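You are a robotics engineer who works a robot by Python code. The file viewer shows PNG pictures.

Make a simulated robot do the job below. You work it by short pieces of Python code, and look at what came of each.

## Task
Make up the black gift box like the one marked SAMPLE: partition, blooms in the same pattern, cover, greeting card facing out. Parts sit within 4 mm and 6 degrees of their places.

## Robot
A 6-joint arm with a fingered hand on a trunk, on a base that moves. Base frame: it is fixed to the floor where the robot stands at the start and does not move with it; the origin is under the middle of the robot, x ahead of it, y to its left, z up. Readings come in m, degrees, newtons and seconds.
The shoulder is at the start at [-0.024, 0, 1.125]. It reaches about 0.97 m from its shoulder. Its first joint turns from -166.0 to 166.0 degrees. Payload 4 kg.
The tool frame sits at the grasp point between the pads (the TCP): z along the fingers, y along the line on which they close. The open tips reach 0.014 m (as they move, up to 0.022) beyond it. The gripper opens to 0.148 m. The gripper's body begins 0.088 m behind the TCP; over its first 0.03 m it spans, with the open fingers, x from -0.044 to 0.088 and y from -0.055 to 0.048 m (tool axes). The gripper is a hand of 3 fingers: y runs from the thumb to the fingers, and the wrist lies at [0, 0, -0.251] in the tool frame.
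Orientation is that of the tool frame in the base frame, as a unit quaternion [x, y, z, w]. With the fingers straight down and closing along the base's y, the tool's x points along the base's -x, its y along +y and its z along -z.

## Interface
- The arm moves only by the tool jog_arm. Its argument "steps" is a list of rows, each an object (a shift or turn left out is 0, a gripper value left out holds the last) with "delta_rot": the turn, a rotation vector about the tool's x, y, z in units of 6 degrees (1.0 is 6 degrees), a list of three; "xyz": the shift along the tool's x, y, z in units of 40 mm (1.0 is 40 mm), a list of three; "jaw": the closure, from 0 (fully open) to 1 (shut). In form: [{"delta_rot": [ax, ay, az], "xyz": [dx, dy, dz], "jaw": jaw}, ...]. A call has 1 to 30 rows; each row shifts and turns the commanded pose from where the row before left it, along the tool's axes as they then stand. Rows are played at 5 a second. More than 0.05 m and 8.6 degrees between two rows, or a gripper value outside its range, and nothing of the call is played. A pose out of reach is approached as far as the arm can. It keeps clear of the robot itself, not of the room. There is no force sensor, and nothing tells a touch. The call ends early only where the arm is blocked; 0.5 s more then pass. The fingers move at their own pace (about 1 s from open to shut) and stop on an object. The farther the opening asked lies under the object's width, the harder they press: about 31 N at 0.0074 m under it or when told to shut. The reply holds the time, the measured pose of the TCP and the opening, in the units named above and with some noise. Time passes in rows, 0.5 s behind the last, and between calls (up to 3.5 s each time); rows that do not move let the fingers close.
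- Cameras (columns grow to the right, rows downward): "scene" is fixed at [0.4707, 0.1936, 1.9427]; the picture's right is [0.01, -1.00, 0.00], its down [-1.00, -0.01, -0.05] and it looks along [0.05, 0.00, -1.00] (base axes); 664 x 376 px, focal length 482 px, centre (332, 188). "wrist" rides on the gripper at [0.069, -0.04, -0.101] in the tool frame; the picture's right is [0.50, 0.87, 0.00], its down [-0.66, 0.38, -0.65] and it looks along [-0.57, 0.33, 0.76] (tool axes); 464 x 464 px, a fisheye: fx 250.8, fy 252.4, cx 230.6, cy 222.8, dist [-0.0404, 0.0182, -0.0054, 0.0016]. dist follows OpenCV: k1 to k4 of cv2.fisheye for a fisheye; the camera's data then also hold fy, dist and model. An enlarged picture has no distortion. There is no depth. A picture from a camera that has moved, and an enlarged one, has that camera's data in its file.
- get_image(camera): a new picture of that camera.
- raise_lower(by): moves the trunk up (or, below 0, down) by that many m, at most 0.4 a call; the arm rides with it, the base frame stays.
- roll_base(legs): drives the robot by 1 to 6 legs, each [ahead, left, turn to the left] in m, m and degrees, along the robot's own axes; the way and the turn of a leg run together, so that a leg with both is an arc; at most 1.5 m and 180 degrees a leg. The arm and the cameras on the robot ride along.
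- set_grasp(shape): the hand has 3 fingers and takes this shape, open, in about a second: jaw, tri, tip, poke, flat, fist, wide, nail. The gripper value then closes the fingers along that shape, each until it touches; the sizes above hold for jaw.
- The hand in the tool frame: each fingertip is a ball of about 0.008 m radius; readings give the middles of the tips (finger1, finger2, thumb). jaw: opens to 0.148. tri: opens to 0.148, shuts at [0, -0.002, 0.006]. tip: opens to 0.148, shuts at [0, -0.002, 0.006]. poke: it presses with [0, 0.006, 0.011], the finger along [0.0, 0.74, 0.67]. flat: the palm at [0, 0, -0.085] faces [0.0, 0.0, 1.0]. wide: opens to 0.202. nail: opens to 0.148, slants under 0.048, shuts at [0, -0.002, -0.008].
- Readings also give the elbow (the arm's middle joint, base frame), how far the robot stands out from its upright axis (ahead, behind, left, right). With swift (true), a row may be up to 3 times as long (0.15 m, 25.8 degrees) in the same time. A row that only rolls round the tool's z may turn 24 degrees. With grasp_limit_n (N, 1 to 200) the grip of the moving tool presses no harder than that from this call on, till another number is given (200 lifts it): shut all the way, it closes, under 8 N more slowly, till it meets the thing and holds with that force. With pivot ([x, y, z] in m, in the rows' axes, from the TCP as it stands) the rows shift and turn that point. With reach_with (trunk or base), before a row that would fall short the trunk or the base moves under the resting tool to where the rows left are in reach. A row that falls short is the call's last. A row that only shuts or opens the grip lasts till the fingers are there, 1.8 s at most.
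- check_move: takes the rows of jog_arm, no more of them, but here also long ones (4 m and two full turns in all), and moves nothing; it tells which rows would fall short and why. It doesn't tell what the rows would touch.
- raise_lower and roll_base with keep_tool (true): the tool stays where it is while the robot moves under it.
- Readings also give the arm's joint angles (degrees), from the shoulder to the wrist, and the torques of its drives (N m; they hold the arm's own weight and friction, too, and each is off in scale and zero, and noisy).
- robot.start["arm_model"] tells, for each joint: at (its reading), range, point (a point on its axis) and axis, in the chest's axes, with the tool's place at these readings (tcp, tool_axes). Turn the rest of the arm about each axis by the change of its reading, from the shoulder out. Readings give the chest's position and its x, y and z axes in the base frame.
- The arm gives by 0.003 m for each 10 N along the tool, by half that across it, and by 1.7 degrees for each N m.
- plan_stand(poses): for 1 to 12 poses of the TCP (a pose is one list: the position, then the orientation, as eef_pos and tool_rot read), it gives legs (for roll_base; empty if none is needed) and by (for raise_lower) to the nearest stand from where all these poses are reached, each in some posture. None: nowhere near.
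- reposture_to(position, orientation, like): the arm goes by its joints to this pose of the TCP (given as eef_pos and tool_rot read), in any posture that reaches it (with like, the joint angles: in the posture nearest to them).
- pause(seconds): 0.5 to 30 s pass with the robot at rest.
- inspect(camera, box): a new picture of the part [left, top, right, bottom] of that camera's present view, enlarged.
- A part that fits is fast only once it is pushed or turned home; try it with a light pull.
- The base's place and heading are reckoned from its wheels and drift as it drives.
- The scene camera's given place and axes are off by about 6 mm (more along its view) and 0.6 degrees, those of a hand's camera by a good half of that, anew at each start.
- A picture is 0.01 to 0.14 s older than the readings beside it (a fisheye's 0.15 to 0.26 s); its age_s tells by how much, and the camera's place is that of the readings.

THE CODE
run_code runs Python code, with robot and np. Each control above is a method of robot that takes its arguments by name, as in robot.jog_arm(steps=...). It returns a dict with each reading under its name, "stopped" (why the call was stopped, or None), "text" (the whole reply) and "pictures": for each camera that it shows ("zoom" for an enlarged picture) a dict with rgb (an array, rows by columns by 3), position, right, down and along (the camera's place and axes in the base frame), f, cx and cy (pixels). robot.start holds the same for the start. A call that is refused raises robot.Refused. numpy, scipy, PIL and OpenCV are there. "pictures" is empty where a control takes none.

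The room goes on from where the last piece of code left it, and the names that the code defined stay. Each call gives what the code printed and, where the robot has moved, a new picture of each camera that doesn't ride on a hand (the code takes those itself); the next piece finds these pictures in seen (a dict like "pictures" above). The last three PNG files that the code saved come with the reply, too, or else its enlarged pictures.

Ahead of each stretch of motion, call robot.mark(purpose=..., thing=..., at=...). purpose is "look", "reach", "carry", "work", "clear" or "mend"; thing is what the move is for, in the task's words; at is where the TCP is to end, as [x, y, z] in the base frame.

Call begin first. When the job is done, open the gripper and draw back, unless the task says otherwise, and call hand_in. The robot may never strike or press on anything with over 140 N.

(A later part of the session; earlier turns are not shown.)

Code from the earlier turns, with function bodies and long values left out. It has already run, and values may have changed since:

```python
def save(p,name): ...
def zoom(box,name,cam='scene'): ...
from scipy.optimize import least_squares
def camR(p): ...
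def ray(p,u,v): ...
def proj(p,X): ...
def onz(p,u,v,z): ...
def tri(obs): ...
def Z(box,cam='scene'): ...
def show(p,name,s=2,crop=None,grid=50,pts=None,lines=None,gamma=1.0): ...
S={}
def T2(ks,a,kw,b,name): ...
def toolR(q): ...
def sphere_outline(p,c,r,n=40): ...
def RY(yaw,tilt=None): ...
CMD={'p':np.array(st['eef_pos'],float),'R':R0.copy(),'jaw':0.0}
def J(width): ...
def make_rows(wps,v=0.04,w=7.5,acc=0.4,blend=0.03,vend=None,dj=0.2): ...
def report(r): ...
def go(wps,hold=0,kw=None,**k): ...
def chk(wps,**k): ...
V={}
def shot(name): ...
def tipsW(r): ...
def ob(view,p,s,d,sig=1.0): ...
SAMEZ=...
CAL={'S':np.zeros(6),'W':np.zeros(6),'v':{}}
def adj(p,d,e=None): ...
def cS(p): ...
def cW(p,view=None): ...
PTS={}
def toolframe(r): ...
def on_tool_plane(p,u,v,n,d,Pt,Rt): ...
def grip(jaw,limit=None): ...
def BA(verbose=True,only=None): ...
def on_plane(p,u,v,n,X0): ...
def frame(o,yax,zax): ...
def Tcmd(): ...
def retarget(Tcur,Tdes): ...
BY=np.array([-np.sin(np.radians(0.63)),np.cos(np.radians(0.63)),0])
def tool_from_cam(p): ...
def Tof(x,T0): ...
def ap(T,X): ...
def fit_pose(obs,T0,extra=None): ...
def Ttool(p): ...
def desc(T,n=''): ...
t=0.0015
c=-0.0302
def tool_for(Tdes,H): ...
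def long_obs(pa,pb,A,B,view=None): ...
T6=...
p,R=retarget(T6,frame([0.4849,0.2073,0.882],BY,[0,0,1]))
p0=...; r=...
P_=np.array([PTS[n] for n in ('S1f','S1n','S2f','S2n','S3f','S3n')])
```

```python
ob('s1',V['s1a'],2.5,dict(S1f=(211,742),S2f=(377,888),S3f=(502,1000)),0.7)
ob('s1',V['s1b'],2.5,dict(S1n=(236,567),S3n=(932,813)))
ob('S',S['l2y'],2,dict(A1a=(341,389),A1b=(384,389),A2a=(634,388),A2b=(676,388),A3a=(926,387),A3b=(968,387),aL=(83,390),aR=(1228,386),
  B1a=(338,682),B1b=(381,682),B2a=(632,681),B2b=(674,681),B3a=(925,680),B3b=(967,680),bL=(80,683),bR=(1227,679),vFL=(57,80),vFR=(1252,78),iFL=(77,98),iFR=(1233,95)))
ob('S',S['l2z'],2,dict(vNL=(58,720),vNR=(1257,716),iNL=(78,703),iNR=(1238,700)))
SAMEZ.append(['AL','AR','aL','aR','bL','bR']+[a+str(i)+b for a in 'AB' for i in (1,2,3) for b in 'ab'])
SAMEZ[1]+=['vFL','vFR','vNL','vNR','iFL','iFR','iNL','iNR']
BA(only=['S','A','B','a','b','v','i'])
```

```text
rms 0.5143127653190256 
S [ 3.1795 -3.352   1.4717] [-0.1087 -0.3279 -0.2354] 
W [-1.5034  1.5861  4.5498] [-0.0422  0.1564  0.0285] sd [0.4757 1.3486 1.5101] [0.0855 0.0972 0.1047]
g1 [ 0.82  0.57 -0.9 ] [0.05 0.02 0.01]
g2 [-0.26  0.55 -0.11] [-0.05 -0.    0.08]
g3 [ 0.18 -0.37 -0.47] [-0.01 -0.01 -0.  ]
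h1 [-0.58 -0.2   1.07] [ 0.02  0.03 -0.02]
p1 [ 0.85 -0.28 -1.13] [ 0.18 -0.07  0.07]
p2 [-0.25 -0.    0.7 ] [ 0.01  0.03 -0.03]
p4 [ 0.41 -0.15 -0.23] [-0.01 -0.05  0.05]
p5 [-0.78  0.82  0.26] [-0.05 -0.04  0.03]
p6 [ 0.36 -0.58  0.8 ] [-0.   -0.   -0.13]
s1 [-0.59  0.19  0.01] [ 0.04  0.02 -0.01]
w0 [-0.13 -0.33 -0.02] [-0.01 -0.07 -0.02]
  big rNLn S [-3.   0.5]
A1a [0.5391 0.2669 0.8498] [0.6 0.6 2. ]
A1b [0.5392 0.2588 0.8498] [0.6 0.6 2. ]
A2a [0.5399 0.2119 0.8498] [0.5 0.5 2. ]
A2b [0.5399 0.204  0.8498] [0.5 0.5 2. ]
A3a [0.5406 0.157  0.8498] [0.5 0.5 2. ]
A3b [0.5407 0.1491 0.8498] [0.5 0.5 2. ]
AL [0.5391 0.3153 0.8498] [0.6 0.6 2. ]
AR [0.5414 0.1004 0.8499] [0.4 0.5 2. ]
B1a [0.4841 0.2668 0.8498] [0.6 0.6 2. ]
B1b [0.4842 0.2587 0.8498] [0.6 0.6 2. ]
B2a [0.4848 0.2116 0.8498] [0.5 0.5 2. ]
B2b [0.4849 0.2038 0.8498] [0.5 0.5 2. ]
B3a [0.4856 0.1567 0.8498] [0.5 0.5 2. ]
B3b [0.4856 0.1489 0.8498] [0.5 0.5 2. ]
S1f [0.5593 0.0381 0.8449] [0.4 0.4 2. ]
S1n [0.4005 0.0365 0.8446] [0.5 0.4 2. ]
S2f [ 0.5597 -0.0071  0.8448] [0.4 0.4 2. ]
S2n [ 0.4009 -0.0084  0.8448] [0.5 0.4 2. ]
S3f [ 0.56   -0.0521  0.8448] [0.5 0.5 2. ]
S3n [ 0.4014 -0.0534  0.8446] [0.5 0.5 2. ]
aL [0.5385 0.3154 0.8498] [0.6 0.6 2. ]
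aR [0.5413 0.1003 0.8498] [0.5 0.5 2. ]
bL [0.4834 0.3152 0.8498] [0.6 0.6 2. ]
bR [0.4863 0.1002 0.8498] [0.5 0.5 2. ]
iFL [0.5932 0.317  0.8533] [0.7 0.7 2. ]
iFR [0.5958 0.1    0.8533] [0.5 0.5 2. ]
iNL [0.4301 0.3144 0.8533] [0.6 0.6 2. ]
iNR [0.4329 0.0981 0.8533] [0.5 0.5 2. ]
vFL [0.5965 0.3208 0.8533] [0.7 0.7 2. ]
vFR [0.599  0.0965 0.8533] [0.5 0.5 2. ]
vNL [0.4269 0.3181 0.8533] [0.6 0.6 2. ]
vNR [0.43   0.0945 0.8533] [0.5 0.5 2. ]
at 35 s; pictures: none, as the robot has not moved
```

```python
p0=CMD['p'].copy()
r=go([(p0+[0.0012,-0.0003,-0.012],),(p0+[0.0012,-0.0003,-0.0236],)],v=0.015,acc=0.5)
r=grip(1.0,12)
V['s2a']=Z([200,30,370,200],'wrist'); V['s2b']=Z([140,160,290,320],'wrist')
show(cW(V['s2a']),'a.png',2,gamma=0.7); show(cW(V['s2b']),'b.png',2)
```

```text
t 36.0 pos [0.4811 0.0339 0.8439] err mm [-0.5 -1.2  0.6] rot err [0.  0.  0.2] w 0.0153 stop None
t 36.9 pos [0.48   0.035  0.8433] err mm [-1.6 -0.1 -0. ] rot err [0.  0.  0.2] w 0.0005 stop None
[[0.0071, 0.0051, 0.0072], [-0.0081, 0.0041, 0.0058], [0.0007, -0.01, 0.0067]]
at 37 s; pictures: scene, a.png, b.png
```

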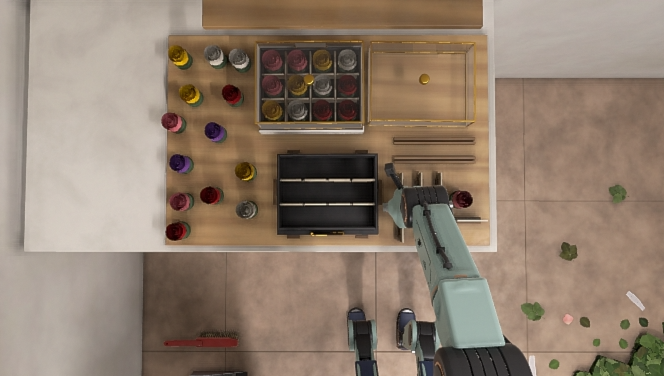

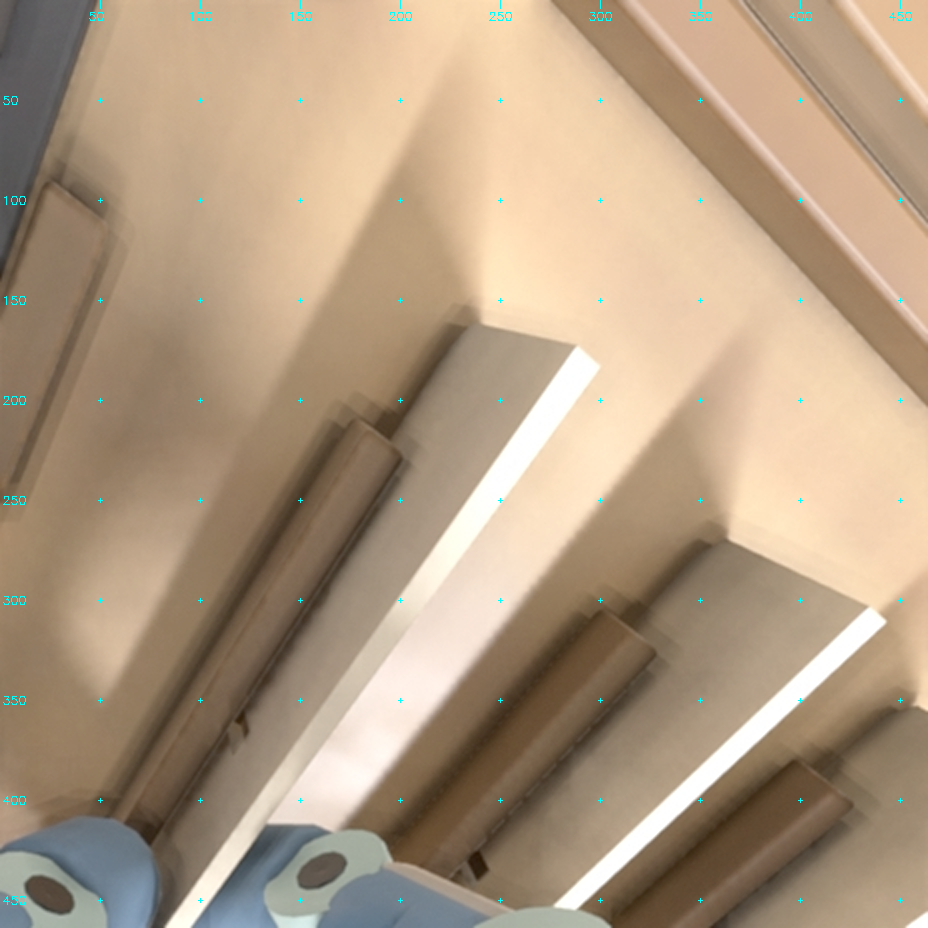

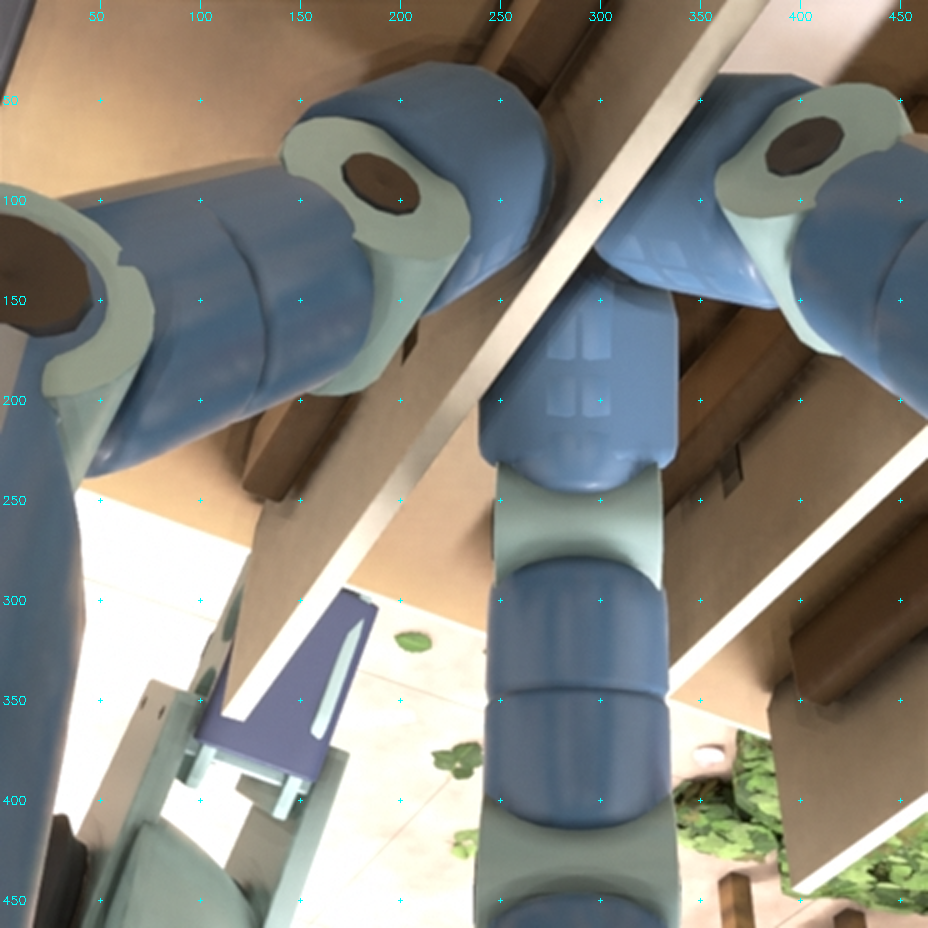

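```python
robot.mark(purpose='carry',thing='short partition strip onto the left slots',at=[0.5116,0.2593,0.85])
p0=CMD['p'].copy()
tgt=np.array([0.5116+0.0015,0.2628-0.0032+0.0005,0.892])
r=go([(p0+[0,0,0.018],),(p0+[0,0.004,0.06],),(tgt+[0,-0.01,0.012],RY(180-0.1)),(tgt,)],v=0.03,blend=0.018,acc=0.25,hold=2,kw=dict(grasp_limit_n=15))
print(r['fingertips'])
V['q1a']=Z([200,30,370,200],'wrist'); V['q1b']=Z([140,160,290,320],'wrist')
show(cW(V['q1a']),'a.png',2.5,gamma=0.7); show(cW(V['q1b']),'b.png',2.5,gamma=0.8)
S['q1']=Z([255,145,365,240]); show(S['q1'],'c.png',2,gamma=0.7)
```

```text
t 40.0 pos [0.511  0.2573 0.8929] err mm [-2.1 -2.8  0.9] rot err [0.   0.   0.13] w 0.0005 stop None
[[0.0059, 0.005, 0.0046], [-0.0065, 0.0052, 0.0048], [0.0004, -0.0078, 0.0065]]
at 40 s; pictures: scene, a.png, b.png, c.png
```

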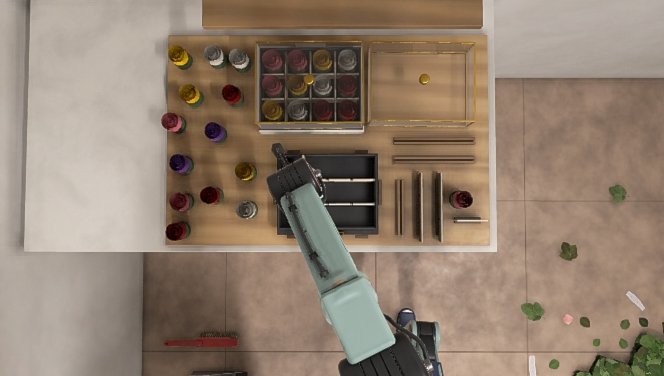

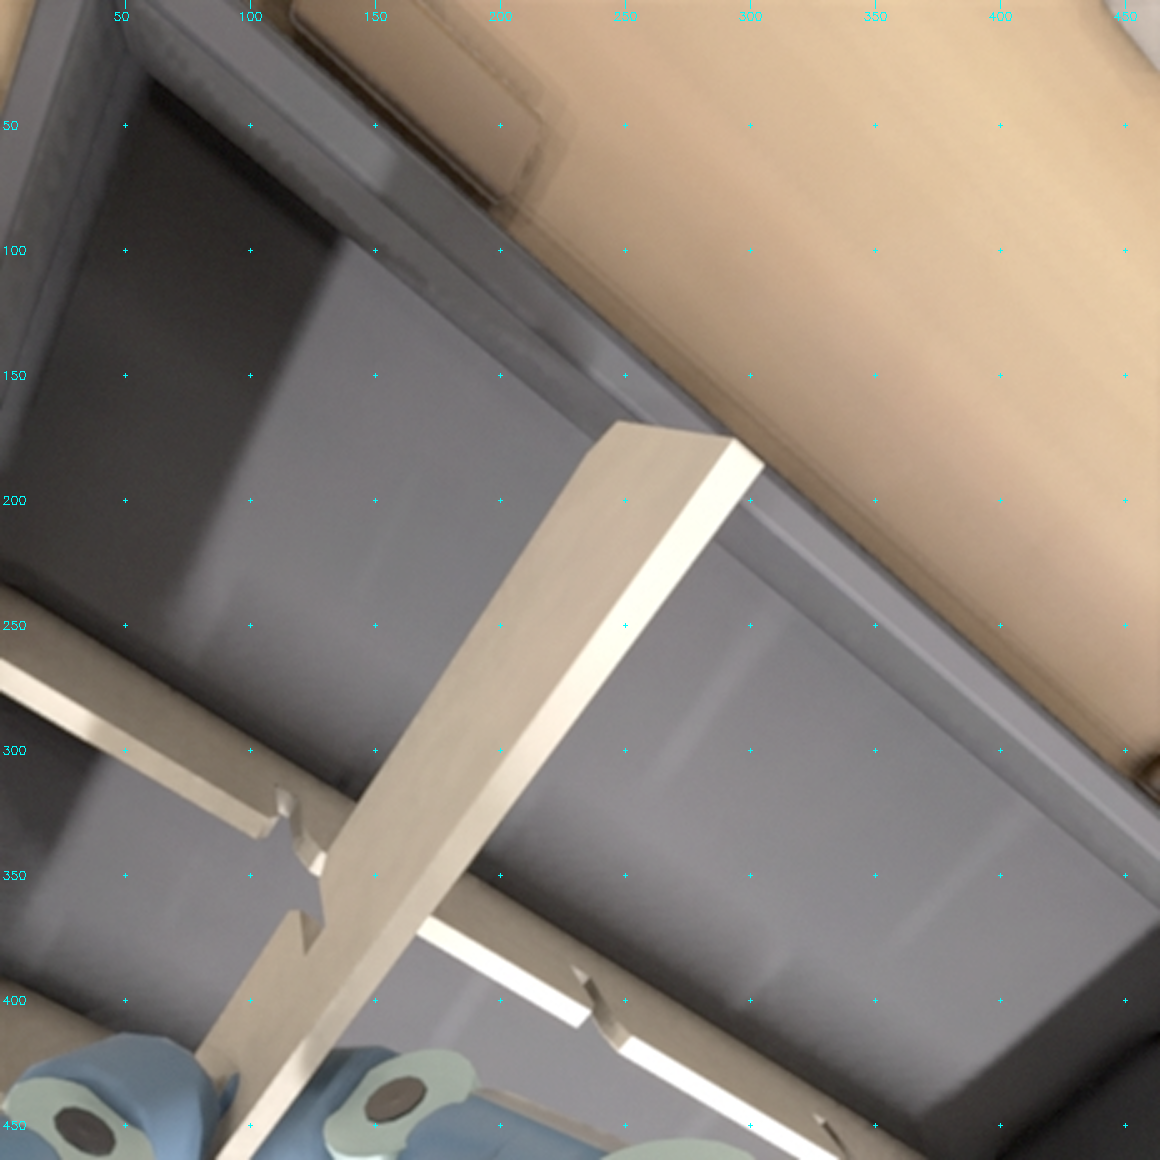

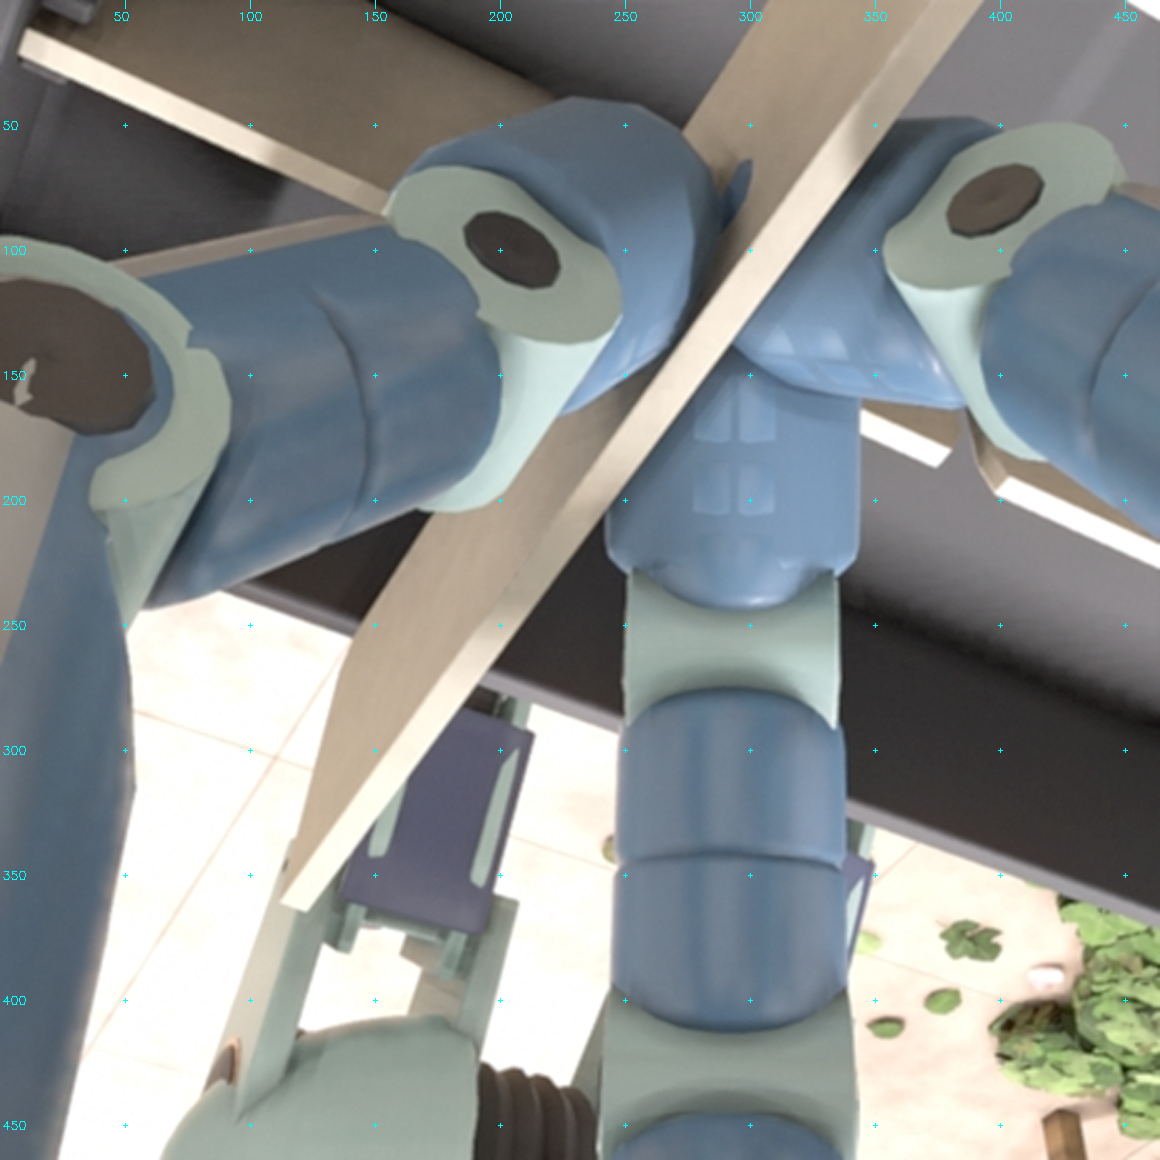

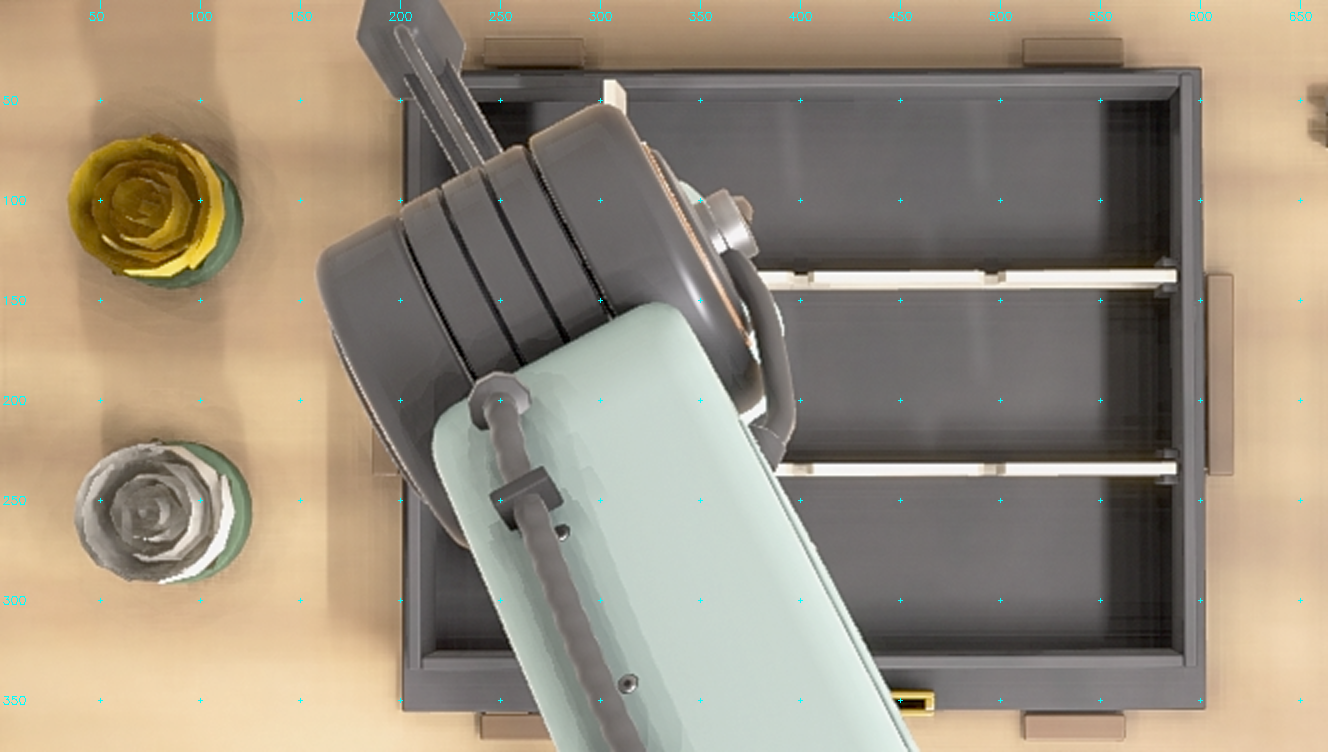

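```python
ob('q1',V['q1a'],2.5,dict(A1a=(268,828),A2a=(585,1020),A2b=(623,1044)))
ob('q1',V['q1b'],2.5,dict(bL=(23,41),B2a=(943,459),B2b=(1002,485)))
BA(only=['A1','B1'])
hs=0.0794
SA=[(-t,hs,0),(t,hs,0),(-t,hs,c)]; SB=[(-t,-hs,0),(t,-hs,0),(-t,-hs,c)]
def short_obs(pa,pb,A,B,view=None): return [(cW(pa,view),X,u/2.5,v/2.5) for X,(u,v) in zip(SA,A)]+[(cW(pb,view),X,u/2.5,v/2.5) for X,(u,v) in zip(SB,B)]
def sframe(o,yaw): return frame(o,[np.cos(np.radians(yaw)),np.sin(np.radians(yaw)),0],[0,0,1])
def sdesc(T):
    print('centre',T[:3,3],'yaw %.2f pitch(far end up) %.2f lean(top to +Y) %.2f'%(np.degrees(np.arctan2(T[1,1],T[0,1])),np.degrees(np.arcsin(T[2,1])),np.degrees(np.arcsin(T[1,2]))))
    print(' slots mid',ap(T,[(0,0.0275,-0.0175),(0,-0.0275,-0.0175)]).ravel(),' ends low',ap(T,[(0,hs,c),(0,-hs,c)]).ravel())
o_=short_obs(V['q1a'],V['q1b'],[(735,439),(765,465),(618,421)],[(281,903),(306,911),(338,680)],'q1')
Ts=fit_pose(o_,sframe([0.5116,0.2628,0.893],0.1)); sdesc(Ts)
Ts=fit_pose(o_+[(cS(S['q1']),(0,hs,0),610/2,81/2)],sframe([0.5116,0.2628,0.893],0.1)); sdesc(Ts)
q=cW(V['q1a'],'q1'); Ti=np.linalg.inv(Ts)
for u,v in [(325,922),(305,955),(318,876),(290,910),(584,459)]: print(ap(Ti,on_plane(q,u/2.5,v/2.5,Ts[:3,0],ap(Ts,(-t,0,0))[0])))
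```

```text
rms 0.5160282577767334 
S [ 2.7325 -3.3684  1.1563] [-0.1367 -0.3241 -0.3042] 
W [-1.7161  1.2371  4.1252] [-0.0352  0.214  -0.0288] sd [0.4122 1.3122 1.4742] [0.0841 0.0939 0.0994]
g1 [ 0.93  0.56 -0.91] [0.04 0.03 0.  ]
g2 [-0.15  0.54 -0.12] [-0.06 -0.    0.07]
g3 [ 0.29 -0.33 -0.4 ] [ 0.   -0.01 -0.01]
h1 [-0.48 -0.23  1.08] [ 0.02  0.03 -0.02]
p1 [ 0.68 -0.3  -1.11] [ 0.17 -0.07  0.06]
p2 [-0.43 -0.02  0.7 ] [ 0.    0.04 -0.04]
p4 [ 0.23 -0.23 -0.2 ] [-0.01 -0.05  0.03]
p5 [-0.97  0.74  0.29] [-0.05 -0.04  0.02]
p6 [ 0.19 -0.66  0.88] [-0.01  0.   -0.15]
q1 [ 0.77  0.03 -0.11] [ 0.01 -0.06  0.13]
s1 [-1.32  0.1  -0.  ] [ 0.03  0.03 -0.02]
w0 [-0.06 -0.07 -0.04] [ 0.02 -0.08 -0.01]
  big rNLn S [-3.   0.4]
A1a [0.5388 0.2671 0.8499] [0.5 0.5 2. ]
A1b [0.5386 0.2592 0.8499] [0.5 0.5 2. ]
B1a [0.4835 0.2671 0.8499] [0.5 0.5 2. ]
B1b [0.4836 0.2591 0.8499] [0.5 0.5 2. ]
fit rms 0.50 px sd mm [0.22 0.21 0.49] deg [0.4  0.42 0.16]
centre [0.5113 0.2609 0.8944] yaw 0.39 pitch(far end up) -0.19 lean(top to +Y) 1.74
 slots mid [0.5387 0.2606 0.8768 0.4837 0.2602 0.877 ]  ends low [0.5906 0.2605 0.8639 0.4318 0.2595 0.8645]
fit rms 0.56 px sd mm [0.17 0.17 0.39] deg [0.32 0.41 0.13]
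centre [0.5113 0.2608 0.8941] yaw 0.31 pitch(far end up) -0.39 lean(top to +Y) 1.66
 slots mid [0.5387 0.2605 0.8765 0.4837 0.2602 0.8768]  ends low [0.5905 0.2604 0.8634 0.4317 0.2595 0.8645]
[[-0.0015  0.0293 -0.0176]]
[[-0.0015  0.0253 -0.0168]]
[[-0.0015  0.0295 -0.0313]]
[[-0.0015  0.0235 -0.0337]]
[[-0.0015  0.076  -0.0337]]
at 40 s; pictures: none, as the robot has not moved
```

```python
Hs=np.linalg.inv(Ttool(V['q1a']))@fit_pose(short_obs(V['q1a'],V['q1b'],[(735,439),(765,465),(618,421)],[(281,903),(306,911),(338,680)]),Ts); desc(Hs,'in hand')
p,R=retarget(Ts,sframe([0.5111,0.2629,0.891],0.05)); print(p-CMD['p'])
r=go([(p,R),(p+[0,0,-0.0195],)],v=0.008,w=2,acc=0.5,blend=0.002,hold=2)
V['q2a']=Z([200,30,370,200],'wrist'); V['q2b']=Z([140,160,290,320],'wrist'); V['q2c']=Z([190,100,290,200],'wrist')
show(cW(V['q2a']),'a.png',2.5,gamma=0.7); show(cW(V['q2b']),'b.png',2.5,gamma=0.8); show(cW(V['q2c']),'c.png',2,gamma=0.8)
```

```text
fit rms 0.50 px sd mm [0.2  0.21 0.49] deg [0.4  0.42 0.15]
in hand [-0.0011 -0.0026 -0.0022] rot xyz [179.84   1.67  90.08]
[-0.0002  0.0021 -0.0032]
t 41.5 pos [0.5118 0.261  0.87  ] err mm [-1.1 -1.2  0.7] rot err [-0.17 -0.19  0.05] w 0.0005 stop None
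at 42 s; pictures: scene, a.png, b.png, c.png
```

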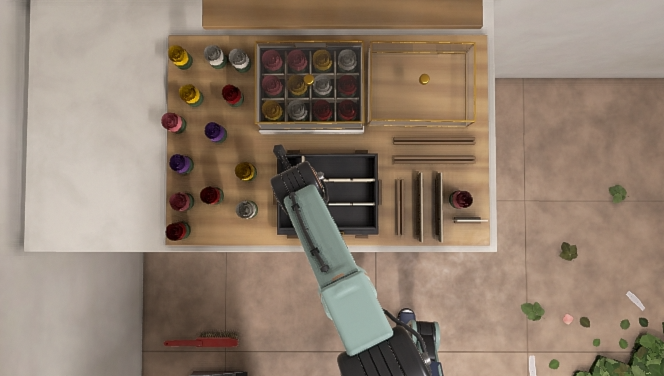

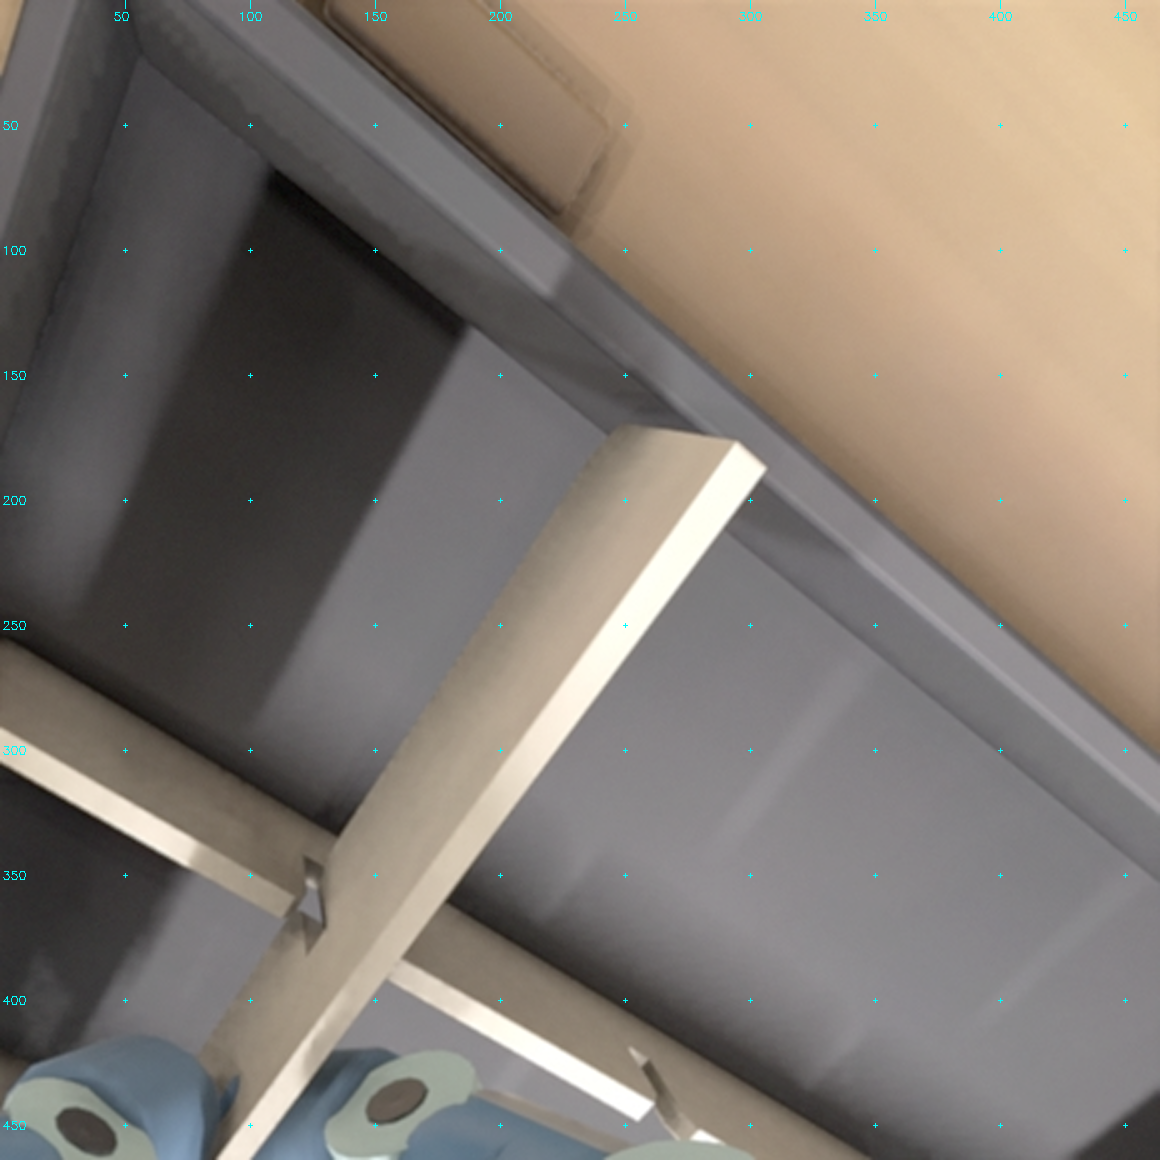

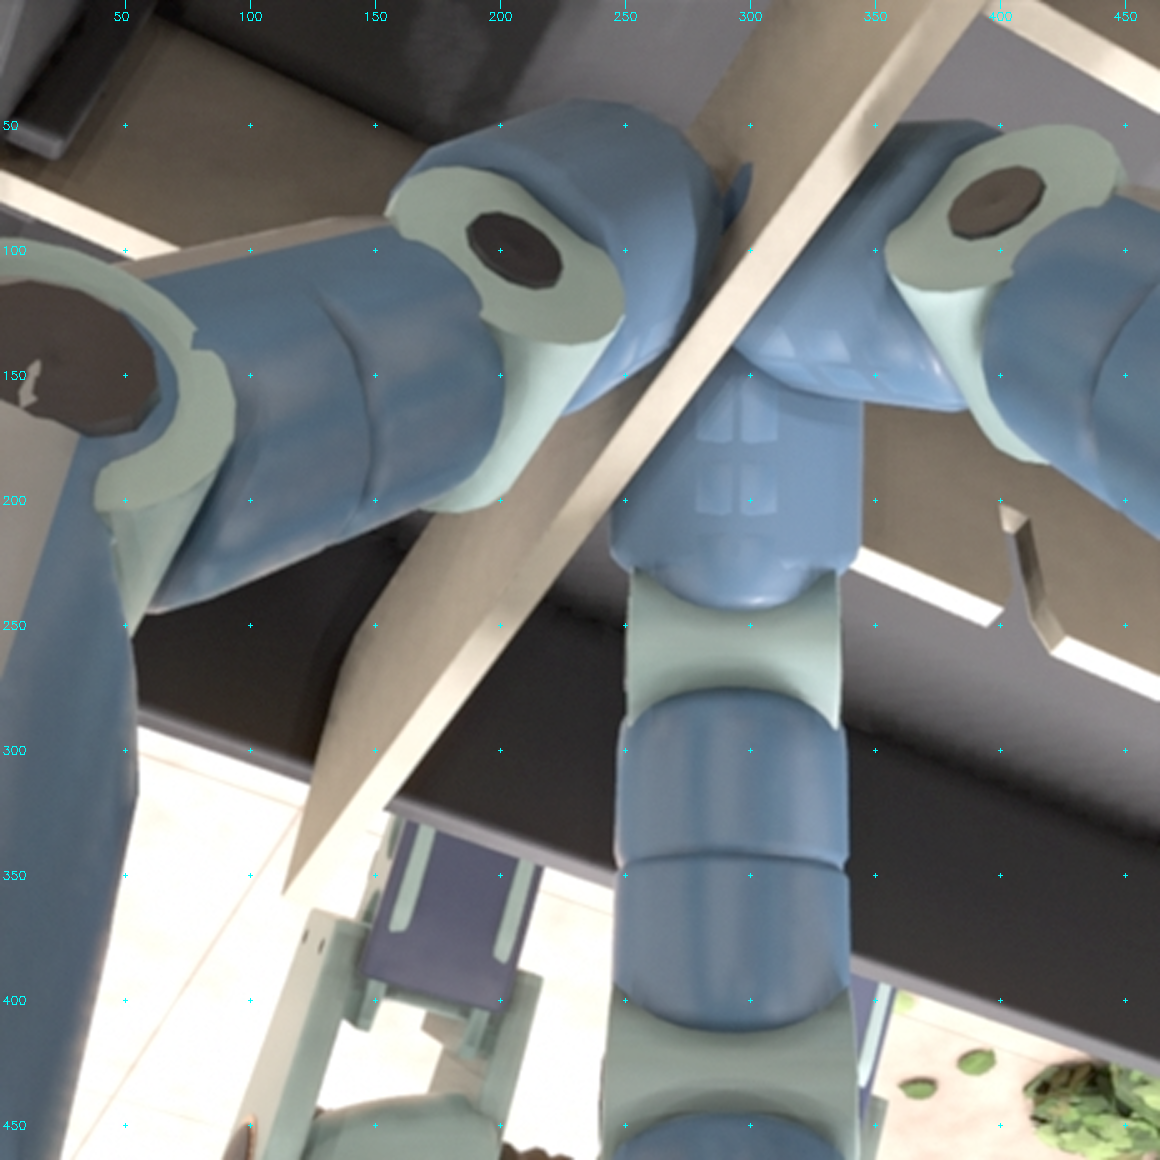

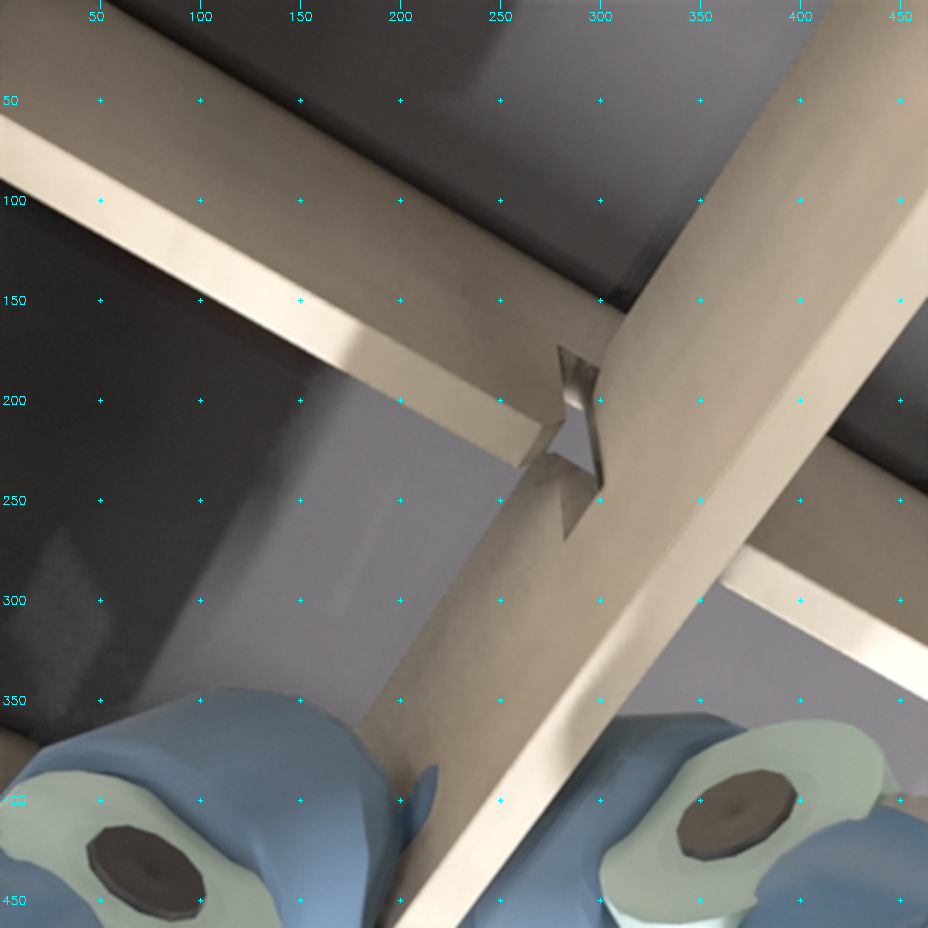

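```python
def loc(view,obs):
    "view correction from known points only; obs: (picture,scale,{name:(u,v)})"
    def res(e):
        r=[]
        for p,s,d in obs:
            q=adj(p,CAL['W'],e); r+=[((proj(q,PTS[k] if isinstance(k,str) else k)[0]-np.array(uv)/s)/0.7) for k,uv in d.items()]
        return np.concatenate(r+[e[:3]/0.001,e[3:]/np.radians(0.15)])
    s=least_squares(res,np.zeros(6),x_scale=1e-3); CAL['v'][view]=s.x
    print(view,'shift mm',np.round(s.x[:3]*1e3,2),'deg',np.round(np.degrees(s.x[3:]),2),'rms',np.sqrt((s.fun[:-6]**2).mean()).round(2))
loc('q2',[(V['q2c'],2,dict(A1a=(531,445))),(V['q2a'],2.5,dict(A2a=(647,1112))),(V['q2b'],2.5,dict(B2a=(996,617),B2b=(1058,646)))])
Ts=fit_pose(short_obs(V['q2a'],V['q2b'],[(737,441),(767,468),(620,424)],[(281,903),(307,912),(339,682)],'q2'),Ts); sdesc(Ts)
```

```text
q2 shift mm [-0.84 -0.55 -0.72] deg [ 0.03  0.01 -0.18] rms 0.57
fit rms 0.56 px sd mm [0.2  0.21 0.5 ] deg [0.41 0.42 0.15]
centre [0.5114 0.2626 0.8727] yaw -0.42 pitch(far end up) 0.25 lean(top to +Y) 0.32
 slots mid [0.539  0.2623 0.8553 0.484  0.2627 0.855 ]  ends low [0.5909 0.2619 0.8428 0.4321 0.263  0.8421]
at 42 s; pictures: none, as the robot has not moved
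```

```python
p,R=retarget(Ts,Tof(np.zeros(6),frame([0.5111,0.2631,0.8715],[1,-0.002,0.002],[0,0.003,1]))); print(p-CMD['p'])
r=go([(p,R),(p+[0,0,-0.019],)],v=0.006,w=2,acc=0.5,blend=0.001,hold=0)
print(r['joint torques'],r['fingertips'])
V['q3a']=Z([200,30,370,200],'wrist'); V['q3b']=Z([140,160,290,320],'wrist')
show(cW(V['q3a']),'a.png',2,gamma=0.7); show(cW(V['q3b']),'b.png',2,gamma=0.8)
```

```text
[-0.0003  0.0005 -0.0012]
t 42.8 pos [0.5108 0.2617 0.8493] err mm [-1.8 -1.   0.1] rot err [ 0.14 -0.1   0.21] w 0.0005 stop None
[-0.57, -22.9, 0.92, -5.76, -0.05, -0.12, -0.08] [[0.0058, 0.005, 0.0046], [-0.0054, 0.0056, 0.005], [0.0004, -0.0078, 0.0065]]
at 43 s; pictures: scene, a.png, b.png
```

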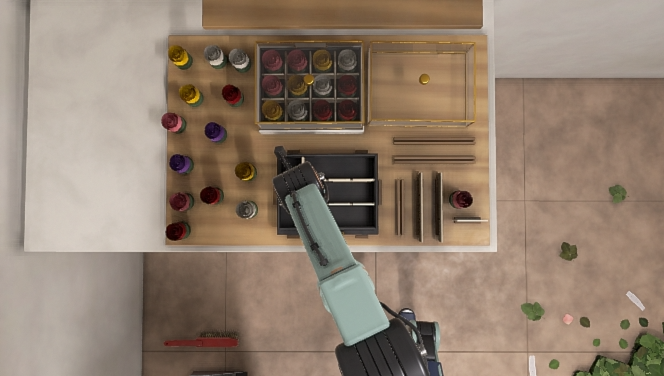

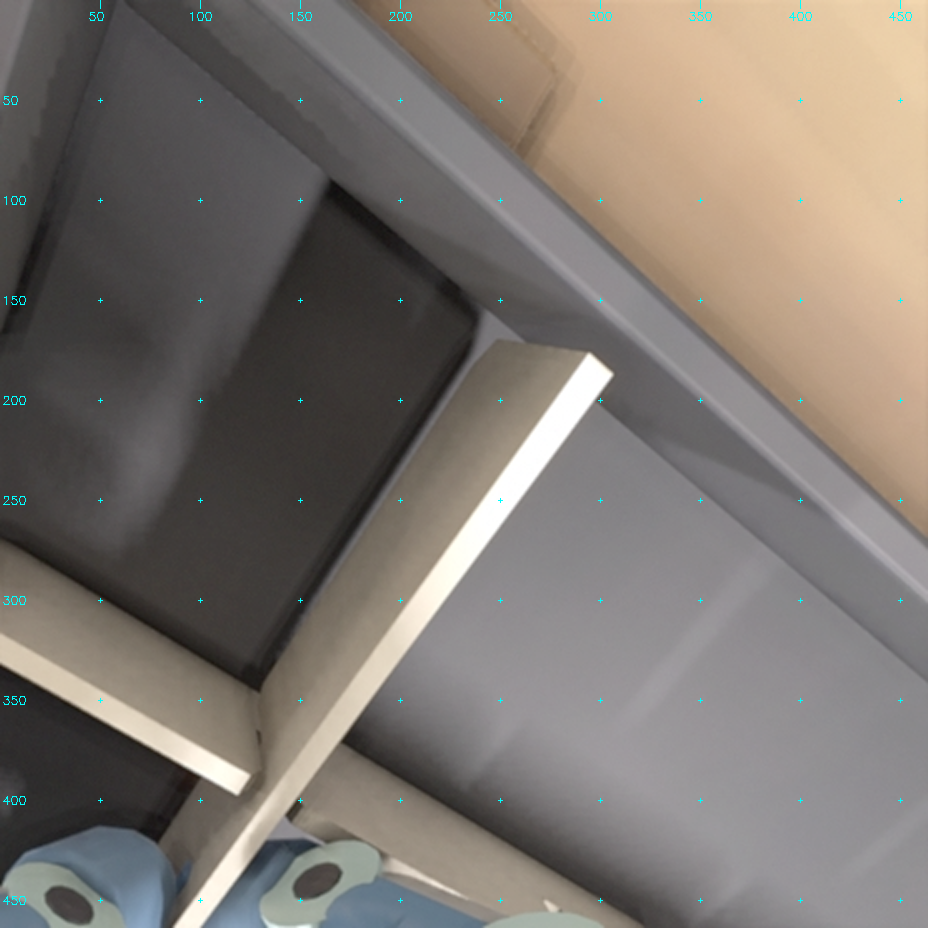

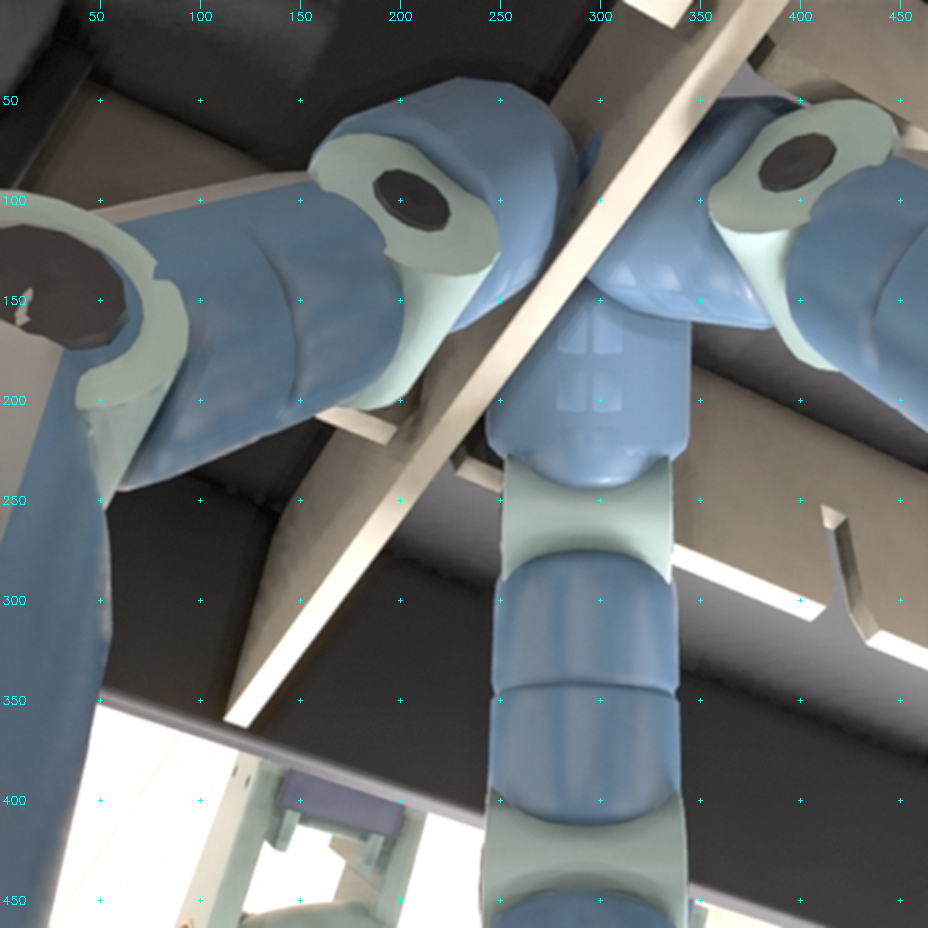

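```python
robot.mark(purpose='clear',thing='short partition strip',at=[0.511,0.262,0.885])
r=grip(J(0.009))
V['q4a']=Z([200,30,370,200],'wrist'); show(cW(V['q4a']),'c.png',1.5,gamma=0.7)
Rg=RY(180-0.5)
c2=(PTS['S2f']+PTS['S2n'])/2; pg=np.array([c2[0],c2[1],c2[2]-0.0068])-Rg@np.array([0,-0.003,0.0056]); print(pg)
robot.mark(purpose='reach',thing='second short partition strip',at=pg.tolist())
p0=CMD['p'].copy()
r=go([(p0+[0,0,0.014],),(p0+[0,-0.005,0.042],None,J(0.016)),(pg+[0,0.005,0.045],Rg),(pg+[0.0015,0.001,0.02],)],v=0.04,w=8,blend=0.02,acc=0.3,hold=2)
V['s3a']=Z([200,30,370,200],'wrist'); V['s3b']=Z([140,160,290,320],'wrist')
P_=np.array([PTS[n] for n in ('S2f','S2n','S3f','S3n')])
show(cW(V['s3a']),'a.png',2,gamma=0.7,pts=P_); show(cW(V['s3b']),'b.png',2,pts=P_)
```

```text
t 44.1 pos [0.5104 0.2629 0.8508] err mm [-2.2  0.2  1.6] rot err [ 0.14 -0.1   0.21] w 0.0083 stop None
[[0.0071, 0.0064, 0.0055], [-0.008, 0.0066, 0.0039], [-0.0004, -0.0119, 0.007]]
[ 0.48   -0.0105  0.8436]
t 47.0 pos [ 0.4797 -0.0096  0.8647] err mm [-1.8 -0.1  1.1] rot err [ 0.23  0.12 -0.16] w 0.016 stop None
at 47 s; pictures: scene, c.png, a.png, b.png
```

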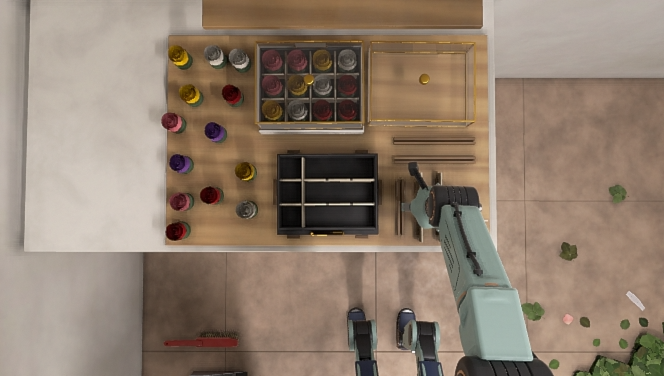

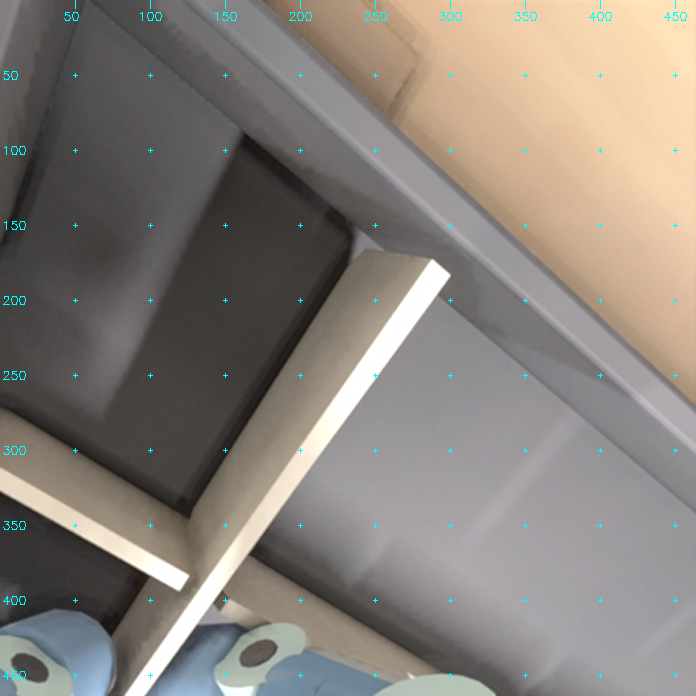

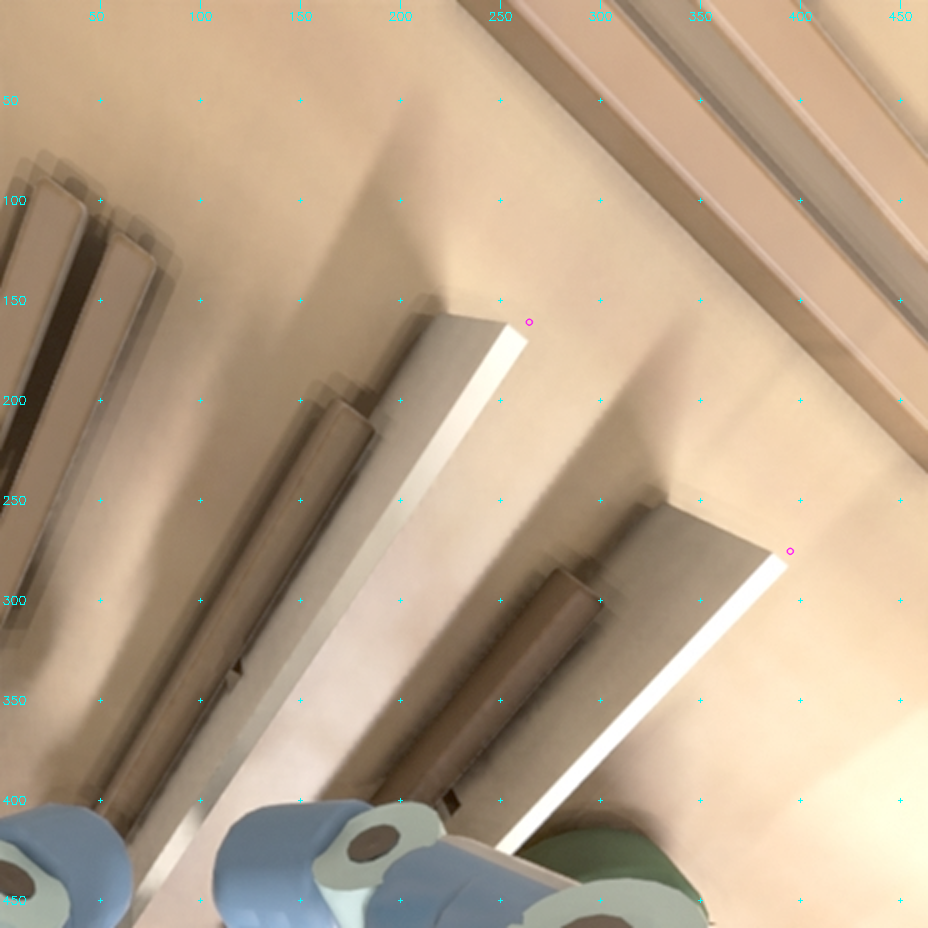

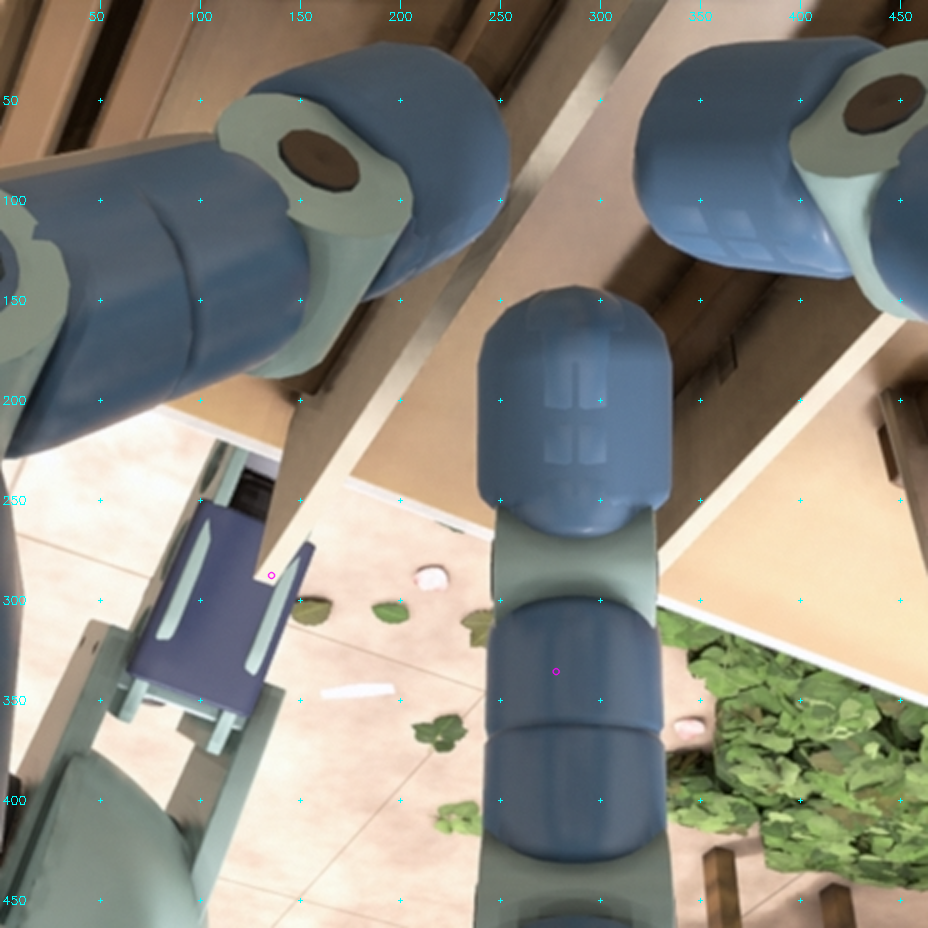

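```python
def true_tcp(p,view):
    q=adj(p,np.zeros(6),CAL['v'][view]); return tool_from_cam(q)[0]
loc('s3',[(V['s3a'],2,dict(S2f=(518,332),S3f=(780,558))),(V['s3b'],2,dict(S2n=(265,582)))])
d=pg-true_tcp(V['s3a'],'s3'); print(d)
p0=CMD['p'].copy()
r=go([(p0+d*[1,1,0.5],),(p0+d,)],v=0.015,acc=0.5)
r=grip(1.0,12)
robot.mark(purpose='carry',thing='short partition strip onto the middle slots',at=[0.512,0.205,0.85])
p0=CMD['p'].copy()
for n in ('A2a','A2b','B2a','B2b','A3a','A3b','B3a','B3b'): print(n,PTS[n])
tgt,Rt_=tool_for(sframe([0.5119,0.2081,0.893],0.2),Hs); tgt+=[0.0015,0.0015,-0.0005]
r=go([(p0+[0,0,0.018],),(p0+[0,0.004,0.06],),(tgt+[0,-0.01,0.012],Rt_),(tgt,)],v=0.03,blend=0.018,acc=0.25,hold=2,kw=dict(grasp_limit_n=15))
print(r['fingertips'])
V['q5a']=Z([200,30,370,200],'wrist'); V['q5b']=Z([140,160,290,320],'wrist')
P_=np.array([PTS[a+str(i)+b] for a in 'AB' for i in (1,2,3) for b in 'ab'])
show(cW(V['q5a']),'a.png',2.5,gamma=0.7,pts=P_); show(cW(V['q5b']),'b.png',2.5,gamma=0.8,pts=P_)
S['q5']=Z([273,148,383,210]); show(S['q5'],'c.png',2,gamma=0.7)
```

```text
s3 shift mm [ 1.19 -0.44 -0.31] deg [-0.01 -0.06 -0.05] rms 0.19
[-0.0006  0.0004 -0.0212]
t 47.9 pos [ 0.4798 -0.0106  0.8437] err mm [-1.2 -1.5  1.3] rot err [ 0.23  0.12 -0.16] w 0.016 stop None
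t 49.0 pos [ 0.4797 -0.0106  0.8432] err mm [-1.3 -1.5  0.8] rot err [ 0.23  0.12 -0.16] w 0.0029 stop None
[[0.0059, 0.0043, 0.0061], [-0.0054, 0.0036, 0.0054], [-0.0002, -0.0103, 0.0057]]
A2a [0.5393 0.2123 0.8499]
A2b [0.5393 0.2045 0.8499]
B2a [0.4841 0.2121 0.85  ]
B2b [0.4843 0.2041 0.85  ]
A3a [0.5401 0.1574 0.8499]
A3b [0.5402 0.1495 0.8499]
B3a [0.4851 0.157  0.8499]
B3b [0.4852 0.1492 0.8499]
t 52.2 pos [0.5151 0.207  0.8912] err mm [ 0.6 -0.   1. ] rot err [ 0.16  0.04 -0.05] w 0.001 stop None
[[0.0063, 0.003, 0.0049], [-0.0049, 0.0025, 0.0049], [0.0003, -0.0101, 0.0066]]
at 52 s; pictures: scene, a.png, b.png, c.png
```

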